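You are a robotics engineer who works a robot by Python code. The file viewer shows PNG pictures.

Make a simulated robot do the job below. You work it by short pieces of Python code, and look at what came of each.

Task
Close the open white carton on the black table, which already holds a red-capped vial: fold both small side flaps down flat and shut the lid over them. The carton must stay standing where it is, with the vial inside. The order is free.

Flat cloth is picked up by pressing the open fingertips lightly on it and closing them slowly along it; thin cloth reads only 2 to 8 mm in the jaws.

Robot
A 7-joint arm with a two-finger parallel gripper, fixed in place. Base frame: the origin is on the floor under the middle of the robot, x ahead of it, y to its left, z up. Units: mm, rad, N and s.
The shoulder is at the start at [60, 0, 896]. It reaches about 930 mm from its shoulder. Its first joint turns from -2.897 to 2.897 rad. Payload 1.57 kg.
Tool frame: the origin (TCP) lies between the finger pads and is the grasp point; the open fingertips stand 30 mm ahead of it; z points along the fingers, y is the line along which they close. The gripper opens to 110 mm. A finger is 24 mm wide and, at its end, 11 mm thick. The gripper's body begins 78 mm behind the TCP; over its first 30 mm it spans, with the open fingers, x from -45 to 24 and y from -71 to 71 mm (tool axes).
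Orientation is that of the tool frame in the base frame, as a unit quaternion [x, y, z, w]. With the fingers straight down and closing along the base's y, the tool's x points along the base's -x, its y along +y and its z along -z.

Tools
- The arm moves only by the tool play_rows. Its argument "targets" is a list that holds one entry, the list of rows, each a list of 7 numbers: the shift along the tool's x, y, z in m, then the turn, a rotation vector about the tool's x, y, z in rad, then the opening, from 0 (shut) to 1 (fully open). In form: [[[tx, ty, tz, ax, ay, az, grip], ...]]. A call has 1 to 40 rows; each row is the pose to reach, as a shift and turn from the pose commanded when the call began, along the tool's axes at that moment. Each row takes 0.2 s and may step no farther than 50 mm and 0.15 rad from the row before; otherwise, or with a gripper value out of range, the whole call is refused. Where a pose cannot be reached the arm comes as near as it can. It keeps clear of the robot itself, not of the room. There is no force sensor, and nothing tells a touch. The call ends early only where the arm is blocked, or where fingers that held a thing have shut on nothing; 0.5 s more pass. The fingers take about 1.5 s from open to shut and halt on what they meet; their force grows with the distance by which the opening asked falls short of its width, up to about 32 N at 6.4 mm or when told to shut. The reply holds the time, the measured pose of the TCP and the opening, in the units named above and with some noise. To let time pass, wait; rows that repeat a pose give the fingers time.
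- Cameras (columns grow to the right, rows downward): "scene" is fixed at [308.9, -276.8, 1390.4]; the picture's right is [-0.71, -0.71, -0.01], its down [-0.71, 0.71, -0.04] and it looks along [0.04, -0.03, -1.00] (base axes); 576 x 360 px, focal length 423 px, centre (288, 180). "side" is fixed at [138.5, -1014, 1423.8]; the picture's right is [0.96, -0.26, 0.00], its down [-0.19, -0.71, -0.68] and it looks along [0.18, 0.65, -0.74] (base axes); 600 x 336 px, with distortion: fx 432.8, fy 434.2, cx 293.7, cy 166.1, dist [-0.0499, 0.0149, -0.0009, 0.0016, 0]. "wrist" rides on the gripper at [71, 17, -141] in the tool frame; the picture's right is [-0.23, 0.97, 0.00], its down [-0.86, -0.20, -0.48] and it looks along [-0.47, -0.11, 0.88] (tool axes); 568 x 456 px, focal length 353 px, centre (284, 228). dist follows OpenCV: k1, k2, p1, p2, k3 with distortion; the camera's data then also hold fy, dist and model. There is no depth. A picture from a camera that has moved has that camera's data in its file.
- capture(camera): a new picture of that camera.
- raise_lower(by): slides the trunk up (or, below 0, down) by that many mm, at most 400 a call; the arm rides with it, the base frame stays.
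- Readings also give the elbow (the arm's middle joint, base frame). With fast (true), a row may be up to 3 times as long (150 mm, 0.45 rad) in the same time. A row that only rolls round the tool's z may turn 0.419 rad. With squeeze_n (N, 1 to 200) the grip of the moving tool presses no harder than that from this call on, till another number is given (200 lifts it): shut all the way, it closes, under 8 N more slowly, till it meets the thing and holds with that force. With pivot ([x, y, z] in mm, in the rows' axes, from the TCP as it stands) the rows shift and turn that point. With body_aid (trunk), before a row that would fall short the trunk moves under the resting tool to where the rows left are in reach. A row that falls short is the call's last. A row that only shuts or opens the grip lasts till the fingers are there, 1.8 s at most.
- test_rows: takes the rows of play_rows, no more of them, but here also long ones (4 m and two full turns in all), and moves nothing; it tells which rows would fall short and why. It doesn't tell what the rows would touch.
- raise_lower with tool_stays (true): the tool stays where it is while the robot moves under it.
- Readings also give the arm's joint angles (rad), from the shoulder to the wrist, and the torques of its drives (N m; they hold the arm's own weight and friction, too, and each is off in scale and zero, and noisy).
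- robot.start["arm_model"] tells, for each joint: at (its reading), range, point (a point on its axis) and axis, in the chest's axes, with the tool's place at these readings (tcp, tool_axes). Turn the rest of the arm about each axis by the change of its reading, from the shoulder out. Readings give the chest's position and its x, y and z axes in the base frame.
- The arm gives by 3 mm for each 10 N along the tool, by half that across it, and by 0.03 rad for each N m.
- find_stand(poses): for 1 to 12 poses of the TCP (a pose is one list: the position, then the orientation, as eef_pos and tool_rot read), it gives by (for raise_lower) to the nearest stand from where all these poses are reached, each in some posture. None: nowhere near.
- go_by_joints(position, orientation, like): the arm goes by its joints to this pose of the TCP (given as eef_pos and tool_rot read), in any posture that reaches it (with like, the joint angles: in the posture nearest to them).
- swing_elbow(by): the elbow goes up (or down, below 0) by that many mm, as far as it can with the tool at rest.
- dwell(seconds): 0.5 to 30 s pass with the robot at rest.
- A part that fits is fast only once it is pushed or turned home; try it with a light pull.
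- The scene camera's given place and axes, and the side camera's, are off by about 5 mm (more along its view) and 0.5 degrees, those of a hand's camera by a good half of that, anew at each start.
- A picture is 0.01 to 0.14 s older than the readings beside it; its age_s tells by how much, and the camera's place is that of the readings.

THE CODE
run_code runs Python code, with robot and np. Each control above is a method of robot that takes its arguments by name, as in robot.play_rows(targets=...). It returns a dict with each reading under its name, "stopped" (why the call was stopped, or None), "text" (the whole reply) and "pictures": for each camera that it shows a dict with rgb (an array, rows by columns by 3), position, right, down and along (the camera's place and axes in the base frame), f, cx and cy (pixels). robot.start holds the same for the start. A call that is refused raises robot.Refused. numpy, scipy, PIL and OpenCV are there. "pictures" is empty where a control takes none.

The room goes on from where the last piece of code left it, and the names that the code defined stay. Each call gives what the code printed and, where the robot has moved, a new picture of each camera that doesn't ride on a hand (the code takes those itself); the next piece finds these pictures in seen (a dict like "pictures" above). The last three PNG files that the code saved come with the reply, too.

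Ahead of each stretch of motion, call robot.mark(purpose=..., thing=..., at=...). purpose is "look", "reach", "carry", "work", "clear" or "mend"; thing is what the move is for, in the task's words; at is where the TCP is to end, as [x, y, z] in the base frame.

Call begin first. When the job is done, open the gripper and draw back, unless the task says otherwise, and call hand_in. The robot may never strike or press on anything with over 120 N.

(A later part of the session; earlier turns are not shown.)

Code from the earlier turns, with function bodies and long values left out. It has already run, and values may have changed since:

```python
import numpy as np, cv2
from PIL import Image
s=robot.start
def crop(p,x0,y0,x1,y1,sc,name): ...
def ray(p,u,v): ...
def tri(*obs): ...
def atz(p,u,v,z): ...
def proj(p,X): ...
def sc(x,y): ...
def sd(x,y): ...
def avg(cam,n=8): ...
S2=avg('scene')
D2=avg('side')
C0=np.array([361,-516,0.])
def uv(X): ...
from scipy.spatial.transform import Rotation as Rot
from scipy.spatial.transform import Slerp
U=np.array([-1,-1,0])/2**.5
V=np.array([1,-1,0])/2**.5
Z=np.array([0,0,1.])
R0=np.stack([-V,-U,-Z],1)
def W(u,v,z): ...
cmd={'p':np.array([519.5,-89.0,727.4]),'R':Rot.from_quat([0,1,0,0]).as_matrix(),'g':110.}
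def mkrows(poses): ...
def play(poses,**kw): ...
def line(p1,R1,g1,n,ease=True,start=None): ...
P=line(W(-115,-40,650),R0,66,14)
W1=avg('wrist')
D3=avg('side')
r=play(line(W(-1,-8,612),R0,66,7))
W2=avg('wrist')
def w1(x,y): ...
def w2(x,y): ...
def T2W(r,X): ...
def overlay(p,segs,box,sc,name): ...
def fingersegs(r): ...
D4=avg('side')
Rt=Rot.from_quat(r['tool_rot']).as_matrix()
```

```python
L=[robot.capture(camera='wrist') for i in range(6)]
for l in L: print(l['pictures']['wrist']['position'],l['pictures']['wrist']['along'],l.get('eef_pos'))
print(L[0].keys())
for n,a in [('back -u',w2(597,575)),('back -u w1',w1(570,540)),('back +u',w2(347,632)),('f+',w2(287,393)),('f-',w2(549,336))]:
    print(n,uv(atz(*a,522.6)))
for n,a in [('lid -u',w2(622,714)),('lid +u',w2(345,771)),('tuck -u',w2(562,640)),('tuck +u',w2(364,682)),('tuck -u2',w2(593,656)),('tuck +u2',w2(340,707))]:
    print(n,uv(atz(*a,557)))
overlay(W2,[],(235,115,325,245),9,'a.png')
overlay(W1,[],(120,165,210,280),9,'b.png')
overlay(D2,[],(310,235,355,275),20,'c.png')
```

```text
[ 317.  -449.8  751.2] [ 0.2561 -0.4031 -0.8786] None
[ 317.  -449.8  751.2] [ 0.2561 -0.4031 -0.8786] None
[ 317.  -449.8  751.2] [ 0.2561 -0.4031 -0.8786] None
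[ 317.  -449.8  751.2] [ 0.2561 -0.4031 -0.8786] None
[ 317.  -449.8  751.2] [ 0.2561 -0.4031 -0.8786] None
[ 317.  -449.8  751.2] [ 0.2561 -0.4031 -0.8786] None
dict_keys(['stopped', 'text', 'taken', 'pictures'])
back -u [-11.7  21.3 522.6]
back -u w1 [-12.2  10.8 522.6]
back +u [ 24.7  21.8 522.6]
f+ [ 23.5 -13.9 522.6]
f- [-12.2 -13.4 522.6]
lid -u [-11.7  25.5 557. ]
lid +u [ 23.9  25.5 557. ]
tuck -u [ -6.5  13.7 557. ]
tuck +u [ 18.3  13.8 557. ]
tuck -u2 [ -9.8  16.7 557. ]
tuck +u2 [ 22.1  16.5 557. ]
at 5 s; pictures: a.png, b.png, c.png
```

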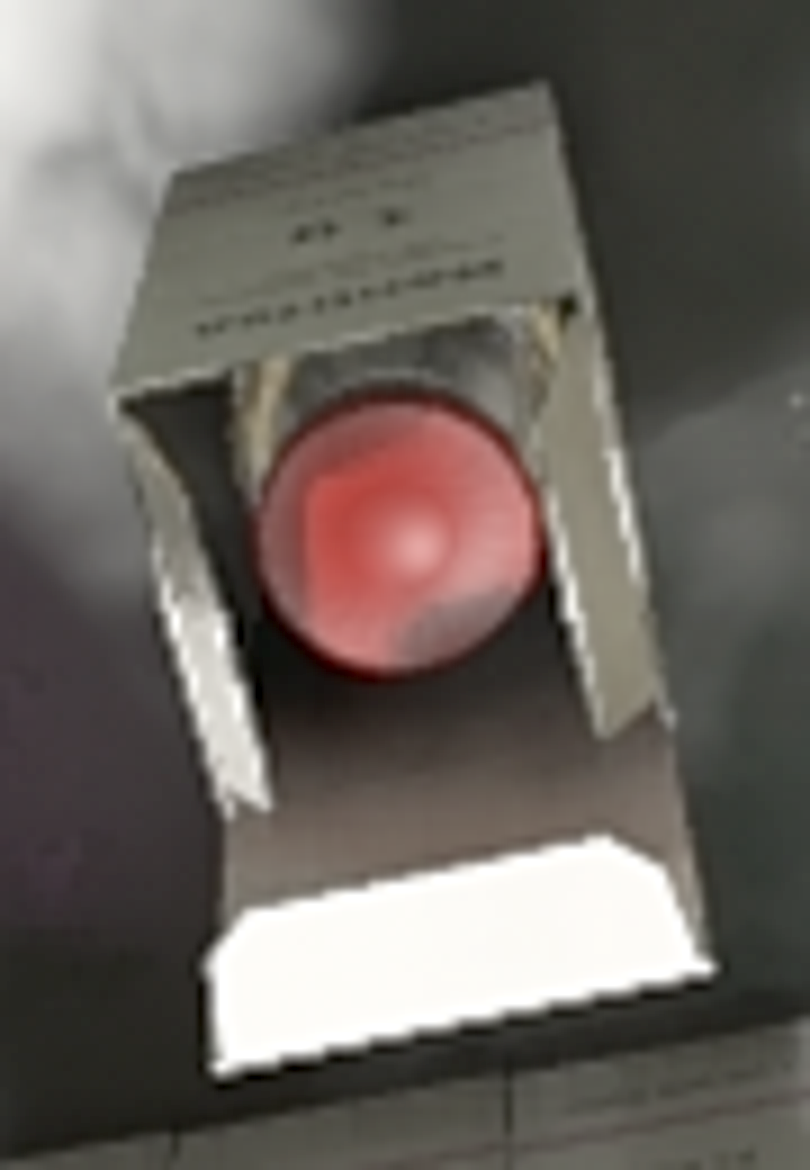

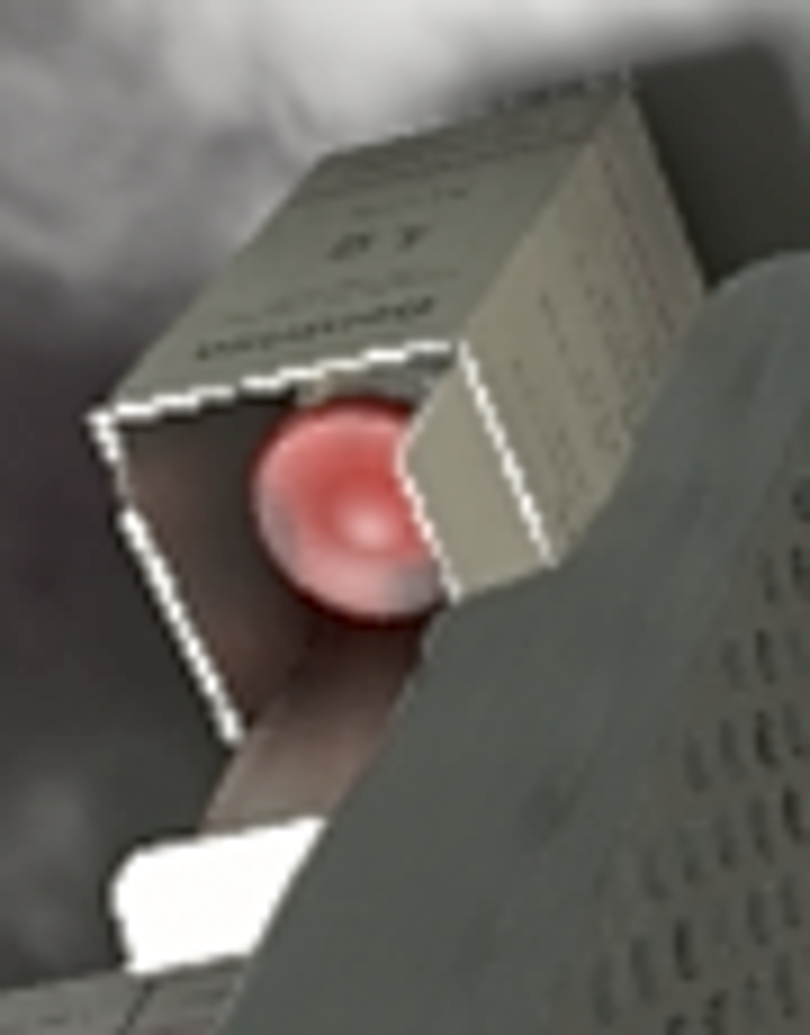

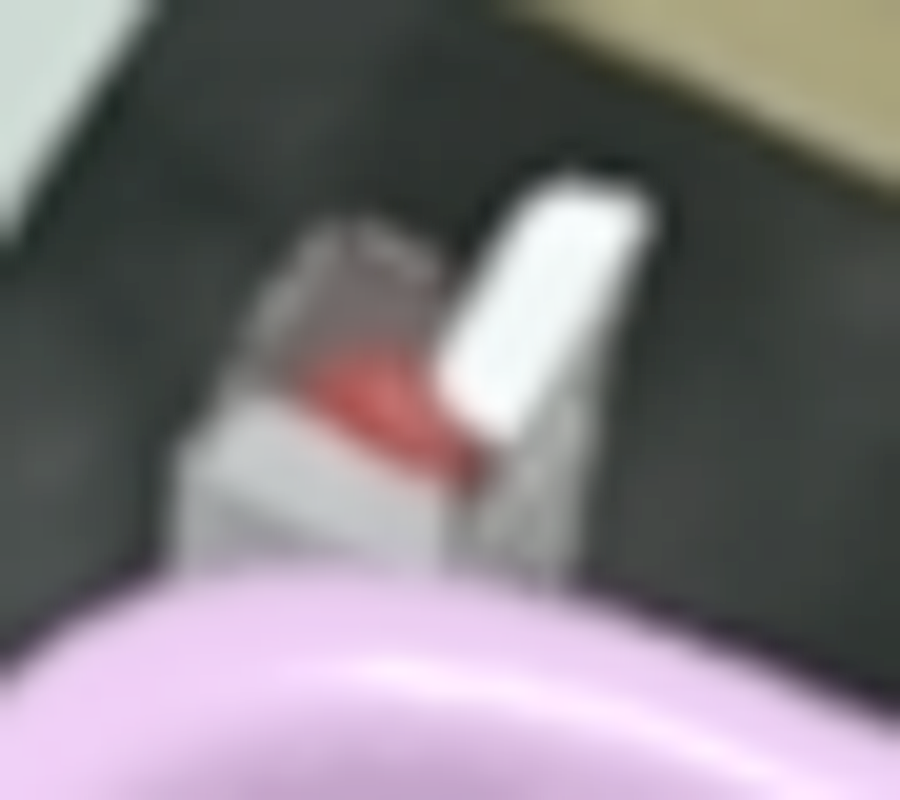

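```python
def planeline(a1,a2,b1,b2,v):
    A=[];b=[]
    for p,q in((a1,a2),(b1,b2)):
        o,d1=ray(*p);_,d2=ray(*q);n=np.cross(d1,d2);A.append(n);b.append(n@o)
    A.append(V);b.append(V@C0+v)
    return uv(np.linalg.solve(A,b))
def a_(x,y): return (W2,235+x/9-.5,115+y/9-.5)
def b_(x,y): return (W1,120+x/9-.5,165+y/9-.5)
print('flap-',planeline(a_(550,480),a_(603,730),b_(400,455),b_(455,595),3))
print('flap+',planeline(a_(195,500),a_(268,805),b_(128,515),b_(236,738),5))
print('rim-',planeline(a_(585,300),a_(668,715),b_(462,350),b_(552,560),0))
Rc=np.array([[-0.22709483,0.97388476,-0.00124657],[-0.85438306,-0.1998543,-0.4796486],[-0.46732555,-0.10782254,0.87749411]])
p=s['pictures']['wrist'];Rs=Rot.from_quat(s['tool_rot']).as_matrix()
print(Rs.T@(p['position']-s['eef_pos']),Rs.T@p['right'],Rs.T@p['down'],Rs.T@p['along'])
CAM=np.array([71,16,-140.])
def rect(rgb,yc,xr=(-20,20),yr=(-16,16),sc=14,z=30):
    xs=np.arange(xr[1],xr[0],-1/sc);ys=yc+np.arange(yr[0],yr[1],1/sc)
    Y,X=np.meshgrid(ys,xs);Pn=np.stack([X,Y,np.full_like(X,z)],-1)-CAM
    c=Pn@Rc.T
    im=cv2.remap(rgb,(284+352.8*c[...,0]/c[...,2]).astype(np.float32),(228+352.8*c[...,1]/c[...,2]).astype(np.float32),cv2.INTER_CUBIC)
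    im=(255*(im/255.)**0.6).astype(np.uint8)
    for k in range(0,im.shape[0],sc*4): im[k,::3]=(255,255,0)
    for k in range(0,im.shape[1],sc*4): im[::3,k]=(255,255,0)
    return im
ims=[[rect(g,sg*w/2) for g,w in((p['rgb'],109.9),(W1['rgb'],65.6),(W2['rgb'],65.6))] for sg in(-1,1)]
Image.fromarray(np.vstack([np.hstack(i) for i in ims])).save('a.png')
```

```text
flap- [ -7.    3.  532.8]
flap+ [ 18.4   5.  533.8]
rim- [-11.9   0.  521.5]
[  70.4   14.8 -139.9] [-0.2278  0.9737  0.0012] [-0.8551 -0.1995 -0.4785] [-0.4658 -0.1101  0.878 ]
at 5 s; pictures: a.png
```

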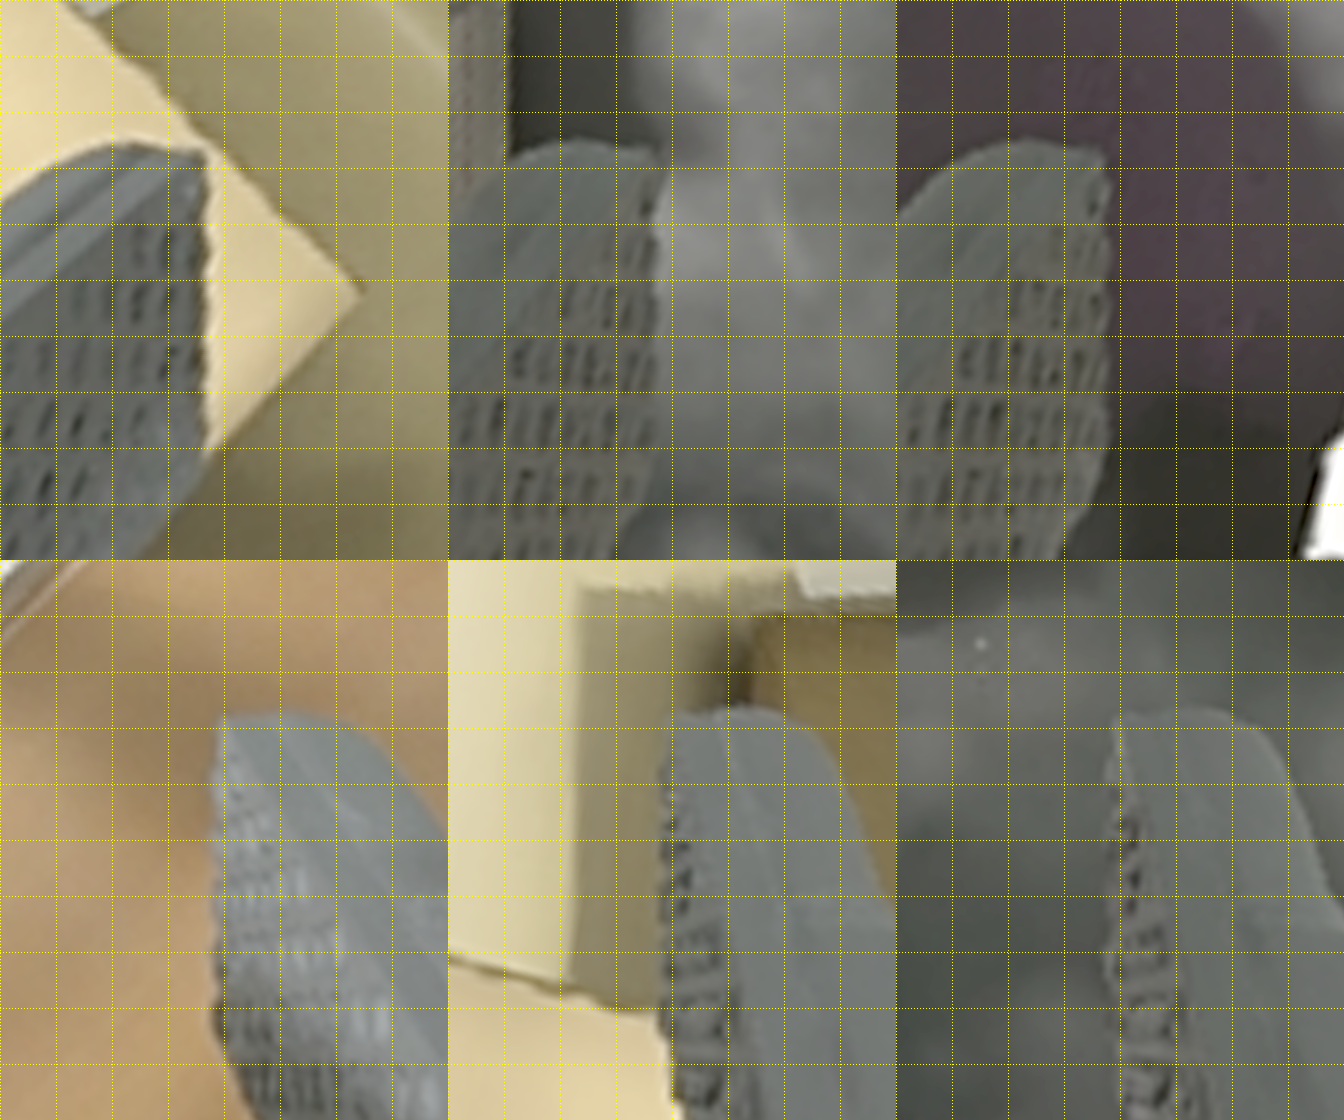

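```python
CAMT=np.array([72.2,17,-139.5])
def toolpose(p):
    M=np.stack([p['right'],p['down'],p['along']],1)@Rc
    R=Rot.from_matrix(M).as_matrix();return p['position']-R@CAMT,R
def tipuv(p):
    t,R=toolpose(p);return uv(t+30*R[:,2])
print(tipuv(W2),tipuv(W1))
OFF=np.array([1.7,2.1,-0.5])
def Rtilt(d): return R0@Rot.from_rotvec([0,-np.radians(d),0]).as_matrix()
def tip(u,v,z,tilt,g):
    R=Rtilt(tilt);return (W(*(np.array([u,v,z])-OFF))-30*R[:,2],R,g)
T=tip(5.8,1.5,527,6,46)
robot.mark(purpose='reach',thing='both side flaps',at=T[0].tolist())
r=play(line(*T,6))
W3=avg('wrist');print(tipuv(W3))
def fsegs(p,w):
    t,R=toolpose(p);out=[];h=w/2
    for sg in(1,-1):
        out.append(t+np.array([[11,sg*h,0],[11,sg*h,30],[-11,sg*h,30],[-11,sg*h,0]])@R.T)
    return out
def boxsegs(u0=-12,u1=23.6,v0=-13.5,v1=21.4,z0=452.5,z1=522.4):
    return [[W(u0,v0,z1),W(u1,v0,z1),W(u1,v1,z1),W(u0,v1,z1),W(u0,v0,z1),W(u0,v0,z0),W(u1,v0,z0),W(u1,v0,z1)]]
overlay(W3,fsegs(W3,r['width'])+boxsegs()+[[W(-11.7,25.5,557),W(23.9,25.5,557)],[W(-6.5,13.8,557),W(18.3,13.8,557)]],(180,90,370,290),5,'a.png')
overlay(W3,[],(180,90,370,290),5,'b.png')
D5=avg('side');overlay(D5,[],(290,190,370,280),10,'c.png')
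```

```text
[  0.6  -6.  581.5] [-113.6  -37.6  619.8]
stopped None | uvz [  5.9  -3.3 555.5] cmd [  4.1  -3.7 557.3] w 45.1 rot err [-0.0009  0.0033 -0.0005] t 7.2
[1.072, 0.871, 0.298, 1.157, -0.04, 0.717, -0.26] [-0.5, -19.8, -14.8, -8.21, -0.12, -0.02, -0.09]
[  7.7   1.8 526.5]
at 7 s; pictures: scene, side, a.png, b.png, c.png
```

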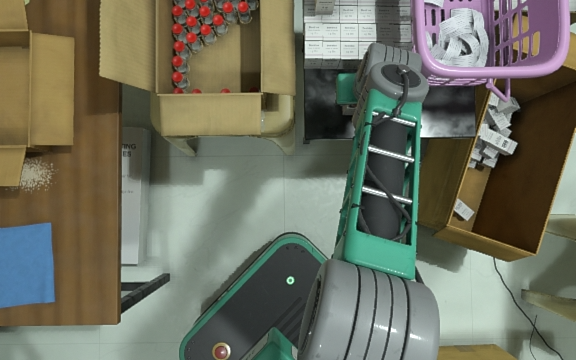

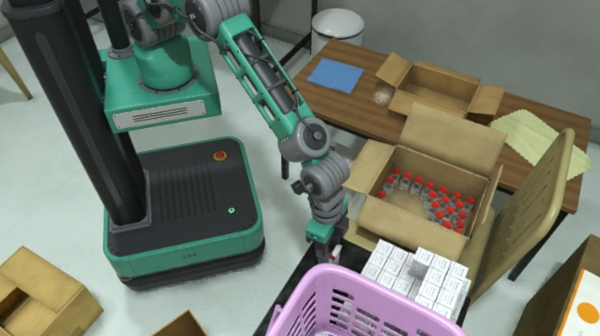

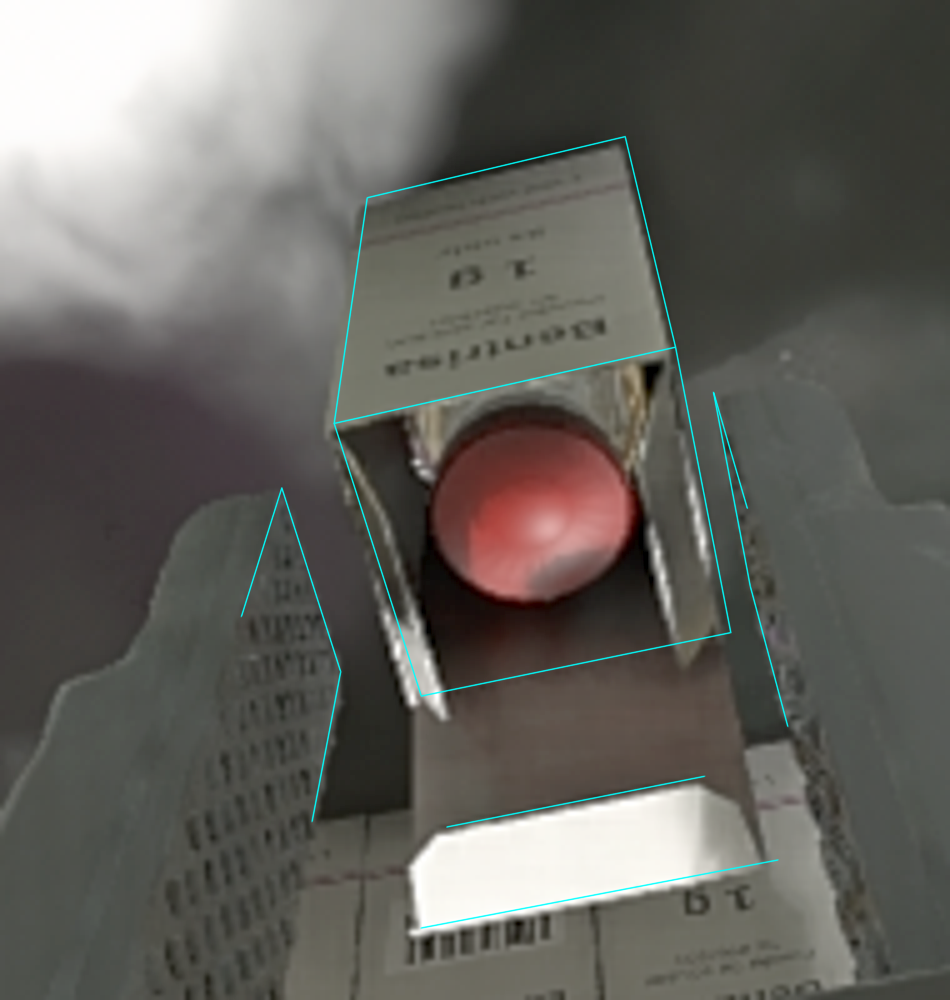

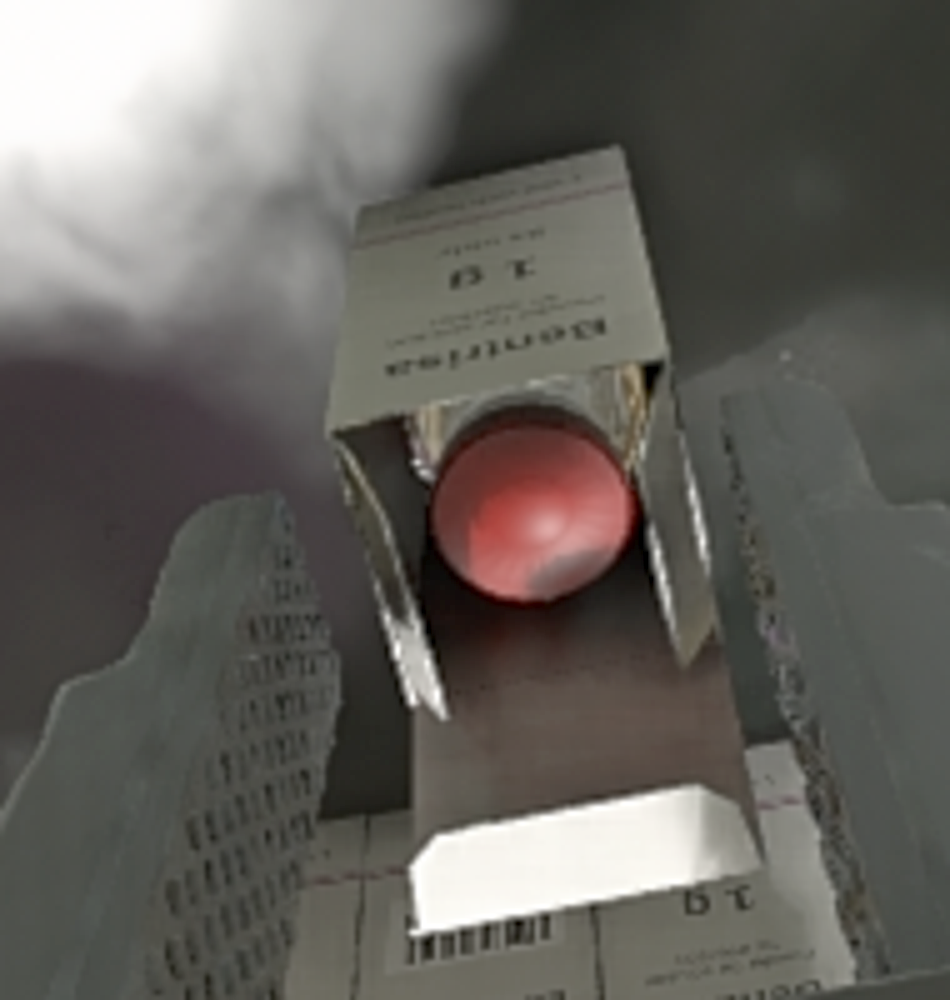

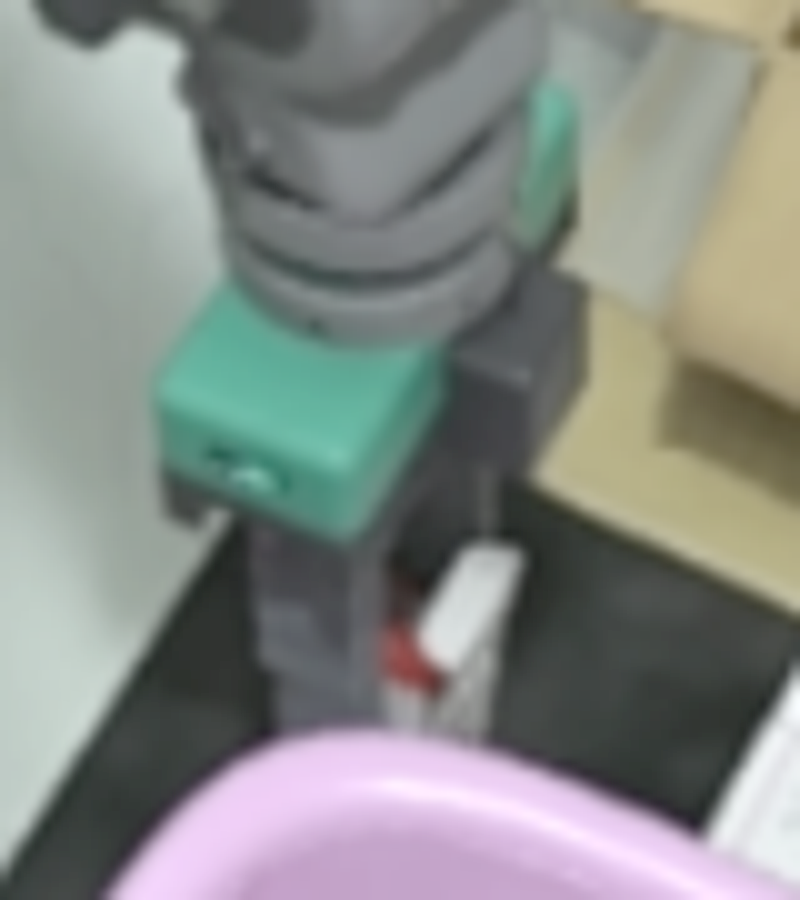

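```python
T=tip(5.0,1.7,526,6,5)
robot.mark(purpose='work',thing='both side flaps',at=T[0].tolist())
r=play(line(*T,8,ease=False),squeeze_n=4)
W4=avg('wrist');print(tipuv(W4))
overlay(W4,fsegs(W4,r['width'])+boxsegs(),(180,90,370,290),5,'a.png')
overlay(W4,[],(180,90,370,290),5,'b.png')
D5=avg('side');overlay(D5,[],(290,190,370,280),10,'c.png')
```

```text
stopped None | uvz [  4.2  -2.6 554.8] cmd [  3.3  -3.5 556.3] w 3.9 rot err [-0.0017  0.0015 -0.0005] t 10.5
[1.07, 0.864, 0.302, 1.162, -0.04, 0.716, -0.258] [-0.68, -20.08, -14.65, -8.04, -0.12, -0.01, -0.13]
[  4.    1.6 527.4]
at 10 s; pictures: scene, side, a.png, b.png, c.png
```

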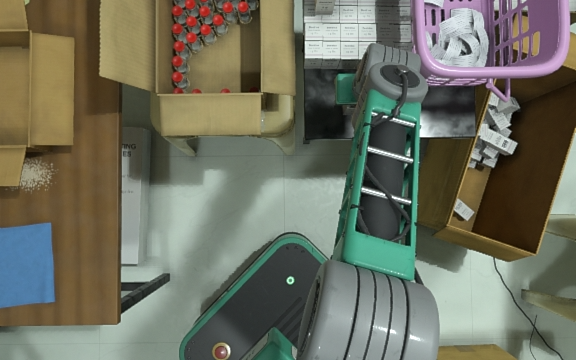

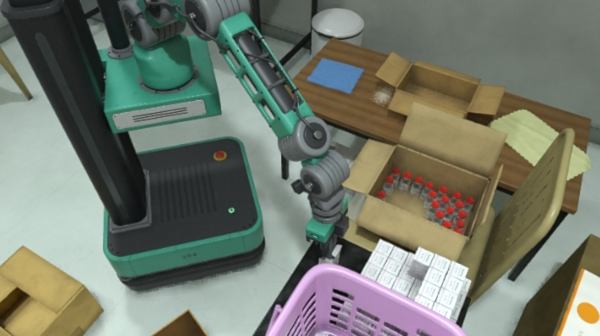

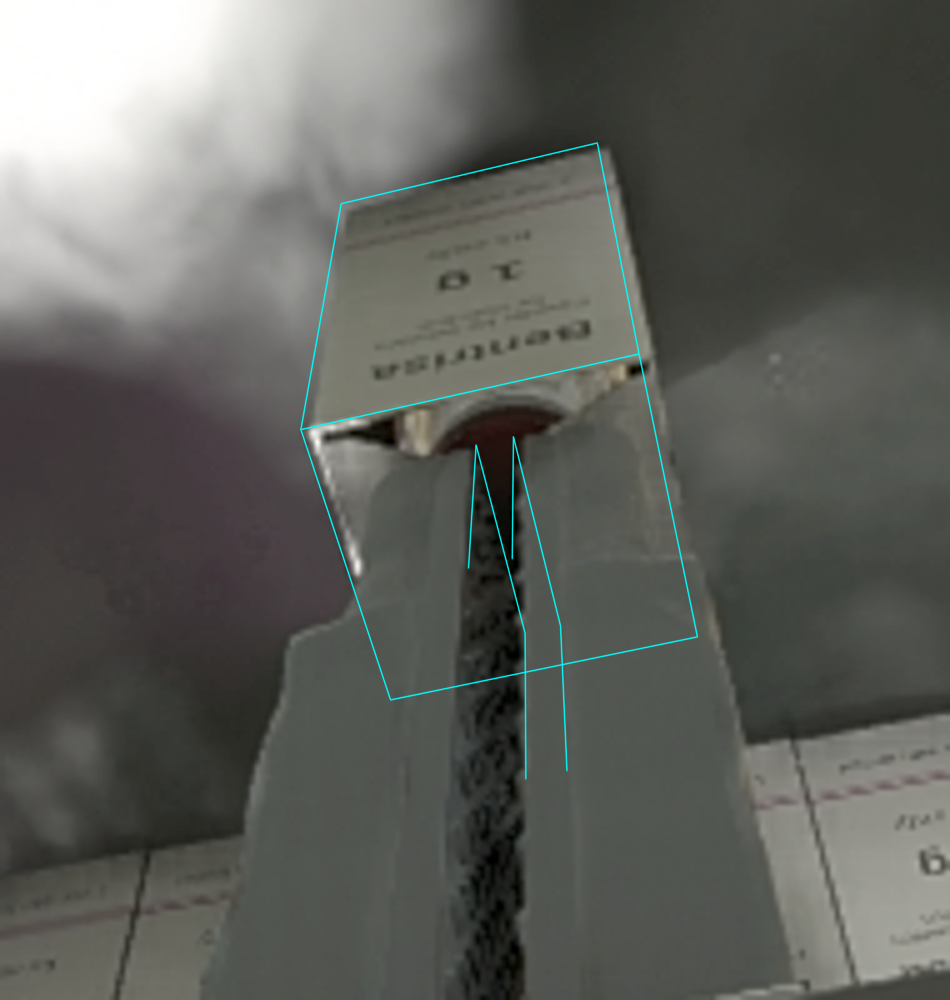

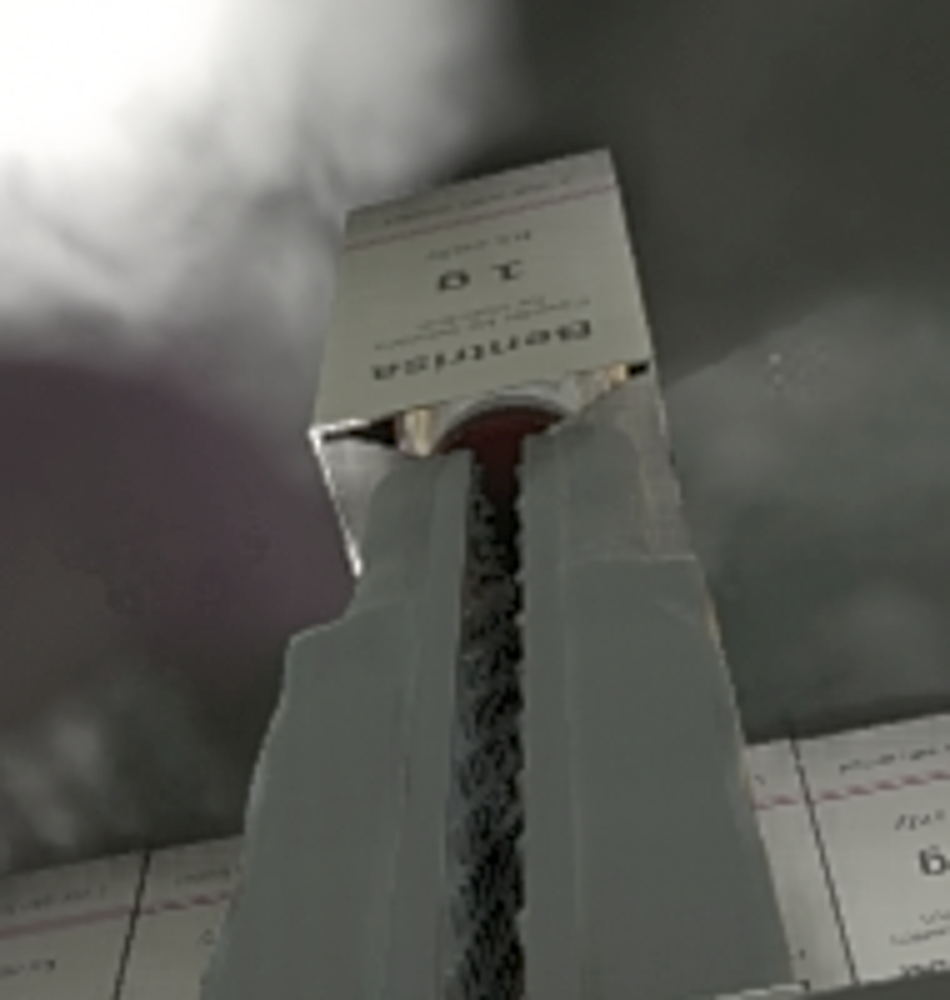

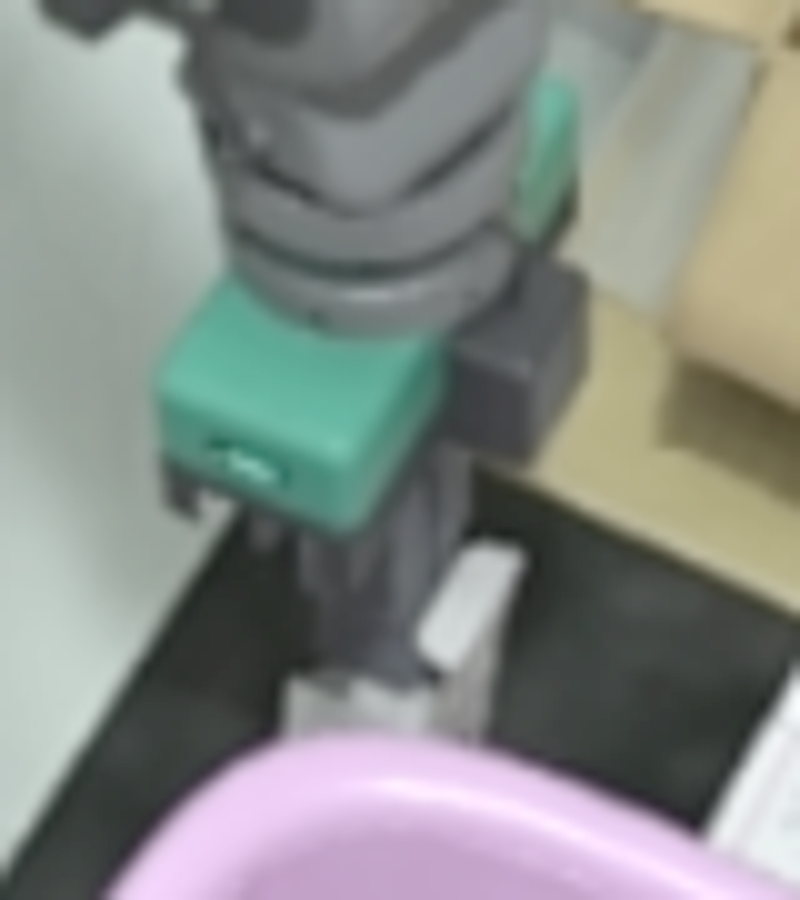

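```python
T=tip(5.4,1.9,521,6,5)
robot.mark(purpose='work',thing='both side flaps',at=T[0].tolist())
r=play(line(*T,4))
W5=avg('wrist');print(tipuv(W5))
overlay(W4,[],(230,140,330,220),10,'a.png')
overlay(W5,[],(230,140,330,220),10,'b.png')
D5=avg('side');overlay(D5,[],(290,190,370,280),10,'c.png')
```

```text
stopped None | uvz [  4.6  -3.5 552.4] cmd [  3.7  -3.3 551.3] w 3.9 rot err [-0.0017  0.0015 -0.0005] t 11.3
[1.07, 0.874, 0.302, 1.157, -0.04, 0.71, -0.258] [-0.76, -18.43, -13.54, -7.58, 0.02, -0.15, -0.11]
[  6.1   1.9 523.6]
at 11 s; pictures: scene, side, a.png, b.png, c.png
```

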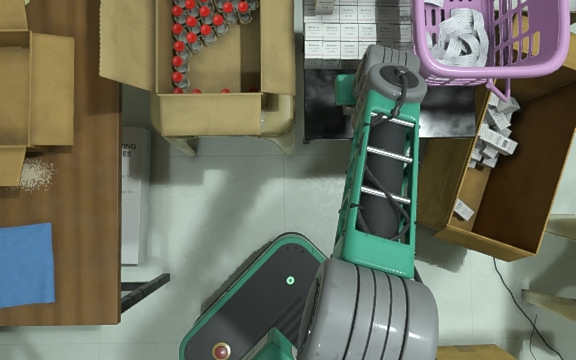

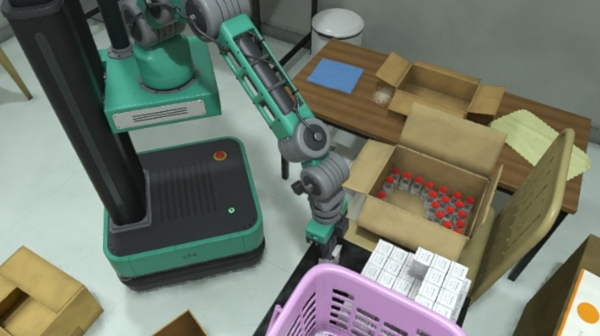

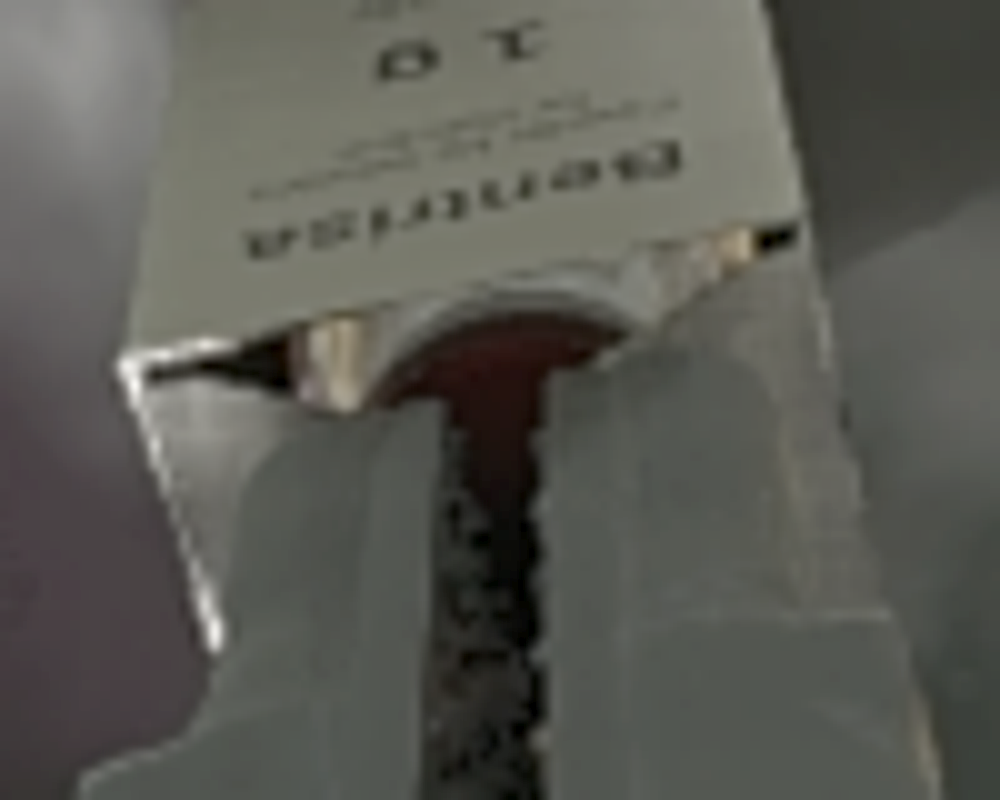

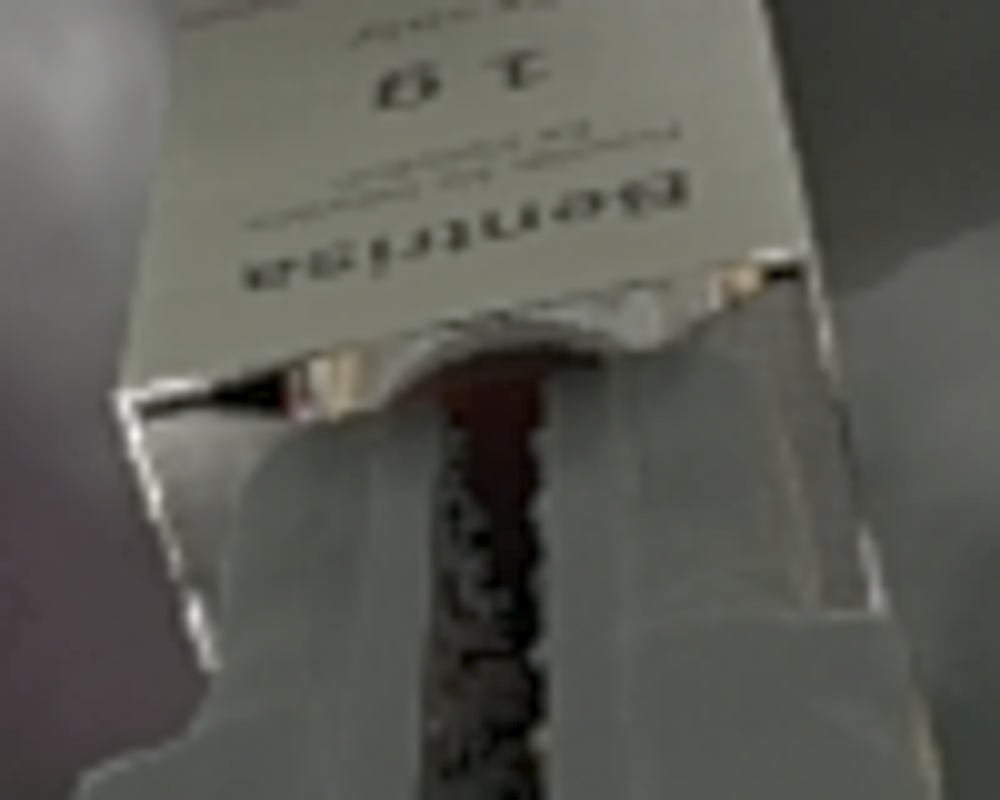

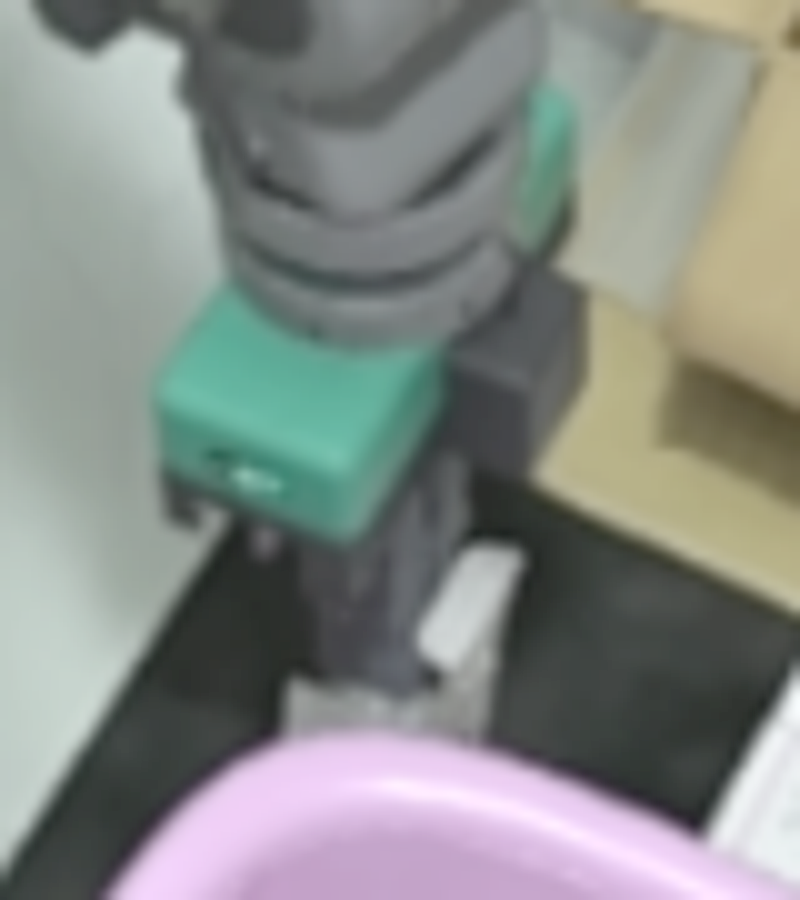

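```python
pts=[(5.4,1.5,526,6),(5.4,0.3,537,6),(5.4,-1.5,551,5.5),(5.4,-1.5,563,4.5),(5.4,3,570,3.5),(5.4,13,572,2.5),(5.4,24,571,1.5)]
P=[tip(*p,5) for p in pts]
robot.mark(purpose='reach',thing='lid of the carton',at=P[-1][0].tolist())
r=play(P)
W6=avg('wrist');print(tipuv(W6))
overlay(W6,boxsegs(),(200,30,350,200),6,'a.png')
overlay(W6,[],(200,30,350,200),6,'b.png')
D5=avg('side');overlay(D5,[],(290,190,370,280),10,'c.png')
```

```text
stopped None | uvz [  5.1  22.5 602.1] cmd [  3.7  21.1 601.5] w 3.9 rot err [-0.0007 -0.0017 -0.0013] t 13.2
[1.047, 0.949, 0.201, 1.0, -0.016, 0.963, -0.25] [-0.85, -21.26, -14.93, -8.41, -0.07, -0.03, -0.11]
[  6.7  25.5 573.3]
at 13 s; pictures: scene, side, a.png, b.png, c.png
```

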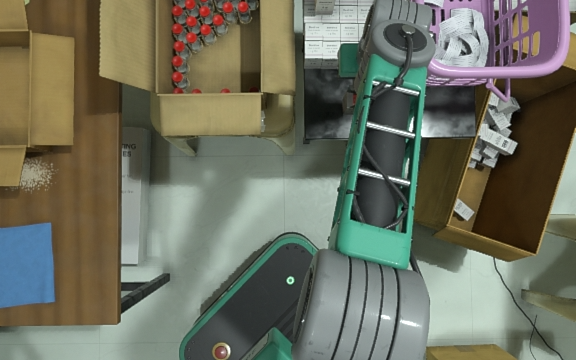

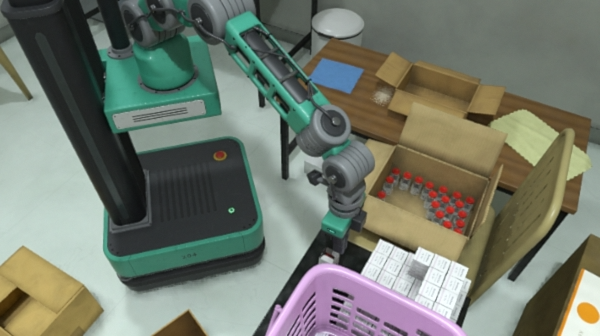

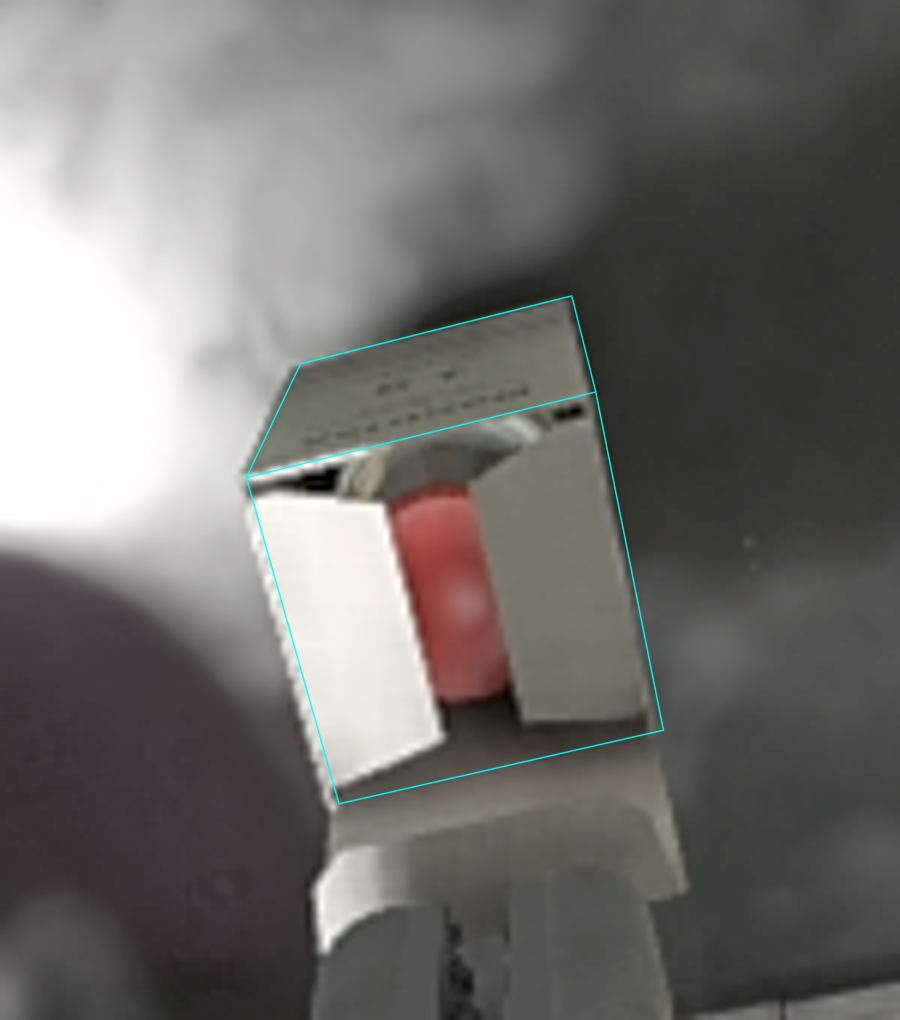

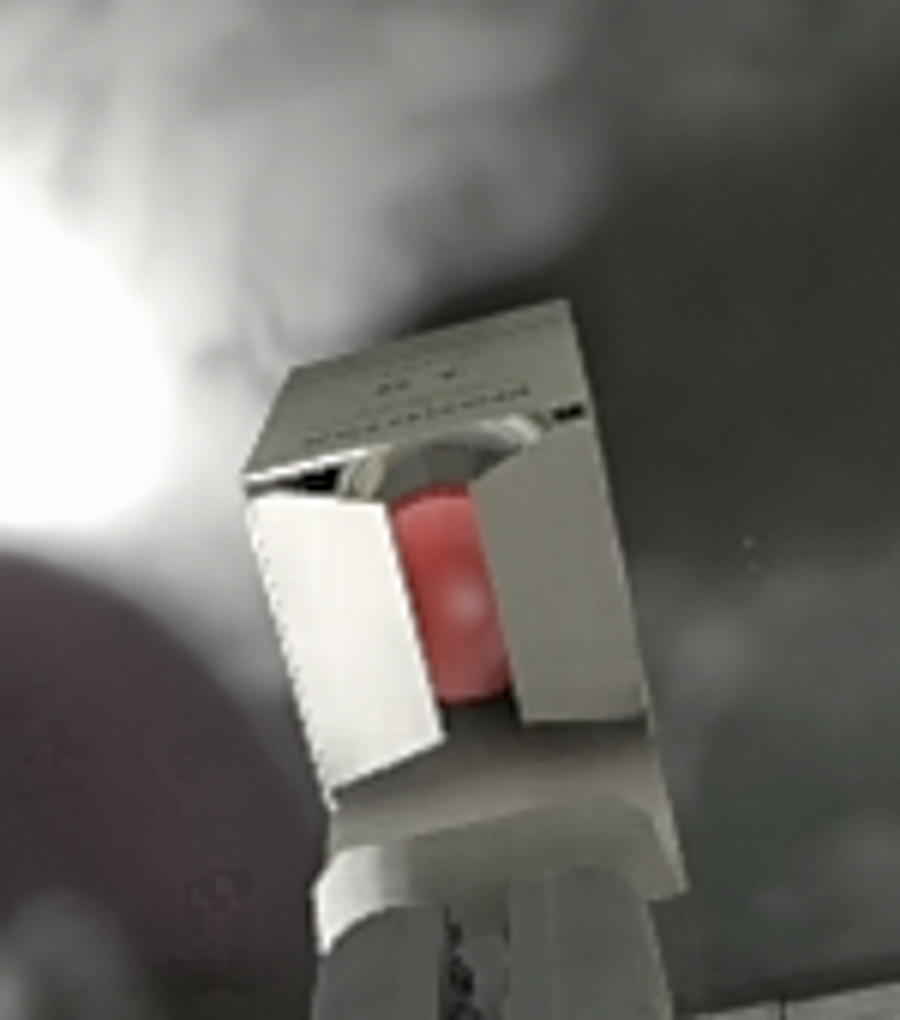

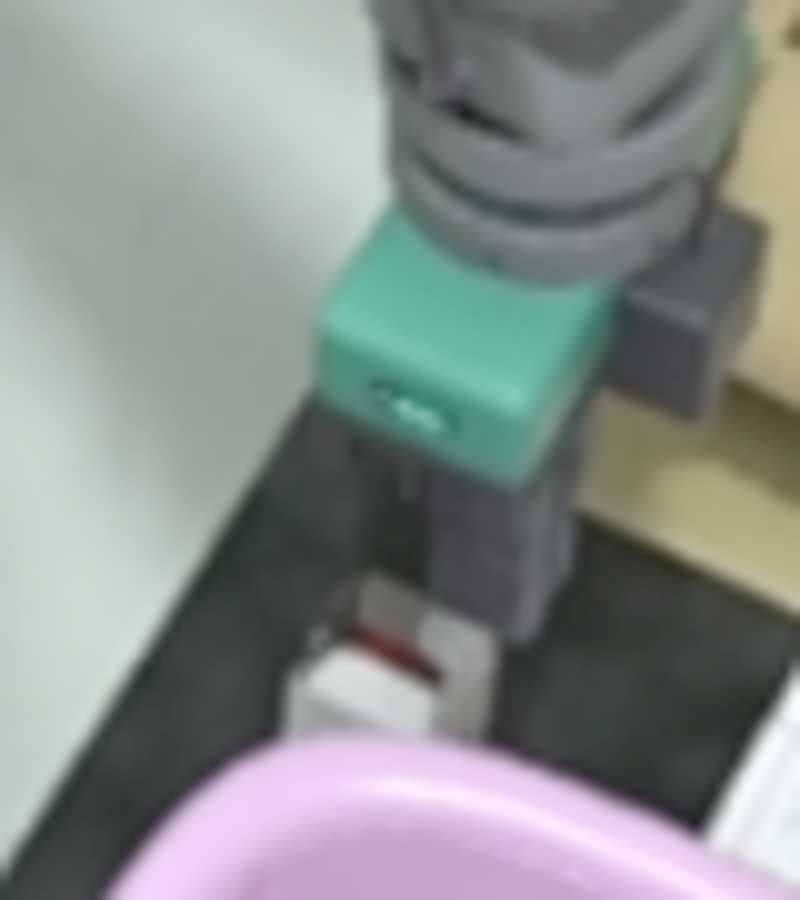

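```python
H=(21.4,522.6)
def arc(th,r,u=5.2): 
    t=np.radians(th);return tip(u,H[0]-r*np.cos(t)+10.5,H[1]+r*np.sin(t),0,5)
P=[tip(*p,5) for p in [(5.2,33,569.5,1),(5.2,41,564,0.4),(5.2,42,557,0),(5.2,39.5,553,0)]]+[arc(97,30),arc(88,29.2),arc(79,28.4),arc(70,27.7),arc(62,27.1)]
robot.mark(purpose='work',thing='lid of the carton',at=P[-1][0].tolist())
r=play(P)
W7=avg('wrist');print(tipuv(W7))
overlay(W7,boxsegs(),(200,50,350,220),6,'a.png')
overlay(W7,[],(200,50,350,220),6,'b.png')
D5=avg('side');overlay(D5,[],(290,190,370,280),10,'c.png')
```

```text
stopped None | uvz [  4.5  18.4 577. ] cmd [  3.5  17.1 577. ] w 3.9 rot err [-0.0041 -0.0048 -0.0014] t 15.4
[1.044, 1.002, 0.208, 0.972, -0.005, 0.958, -0.257] [-0.78, -21.47, -15.22, -8.47, 0.09, 0.1, -0.04]
[  5.1  19.8 546.4]
at 15 s; pictures: scene, side, a.png, b.png, c.png
```

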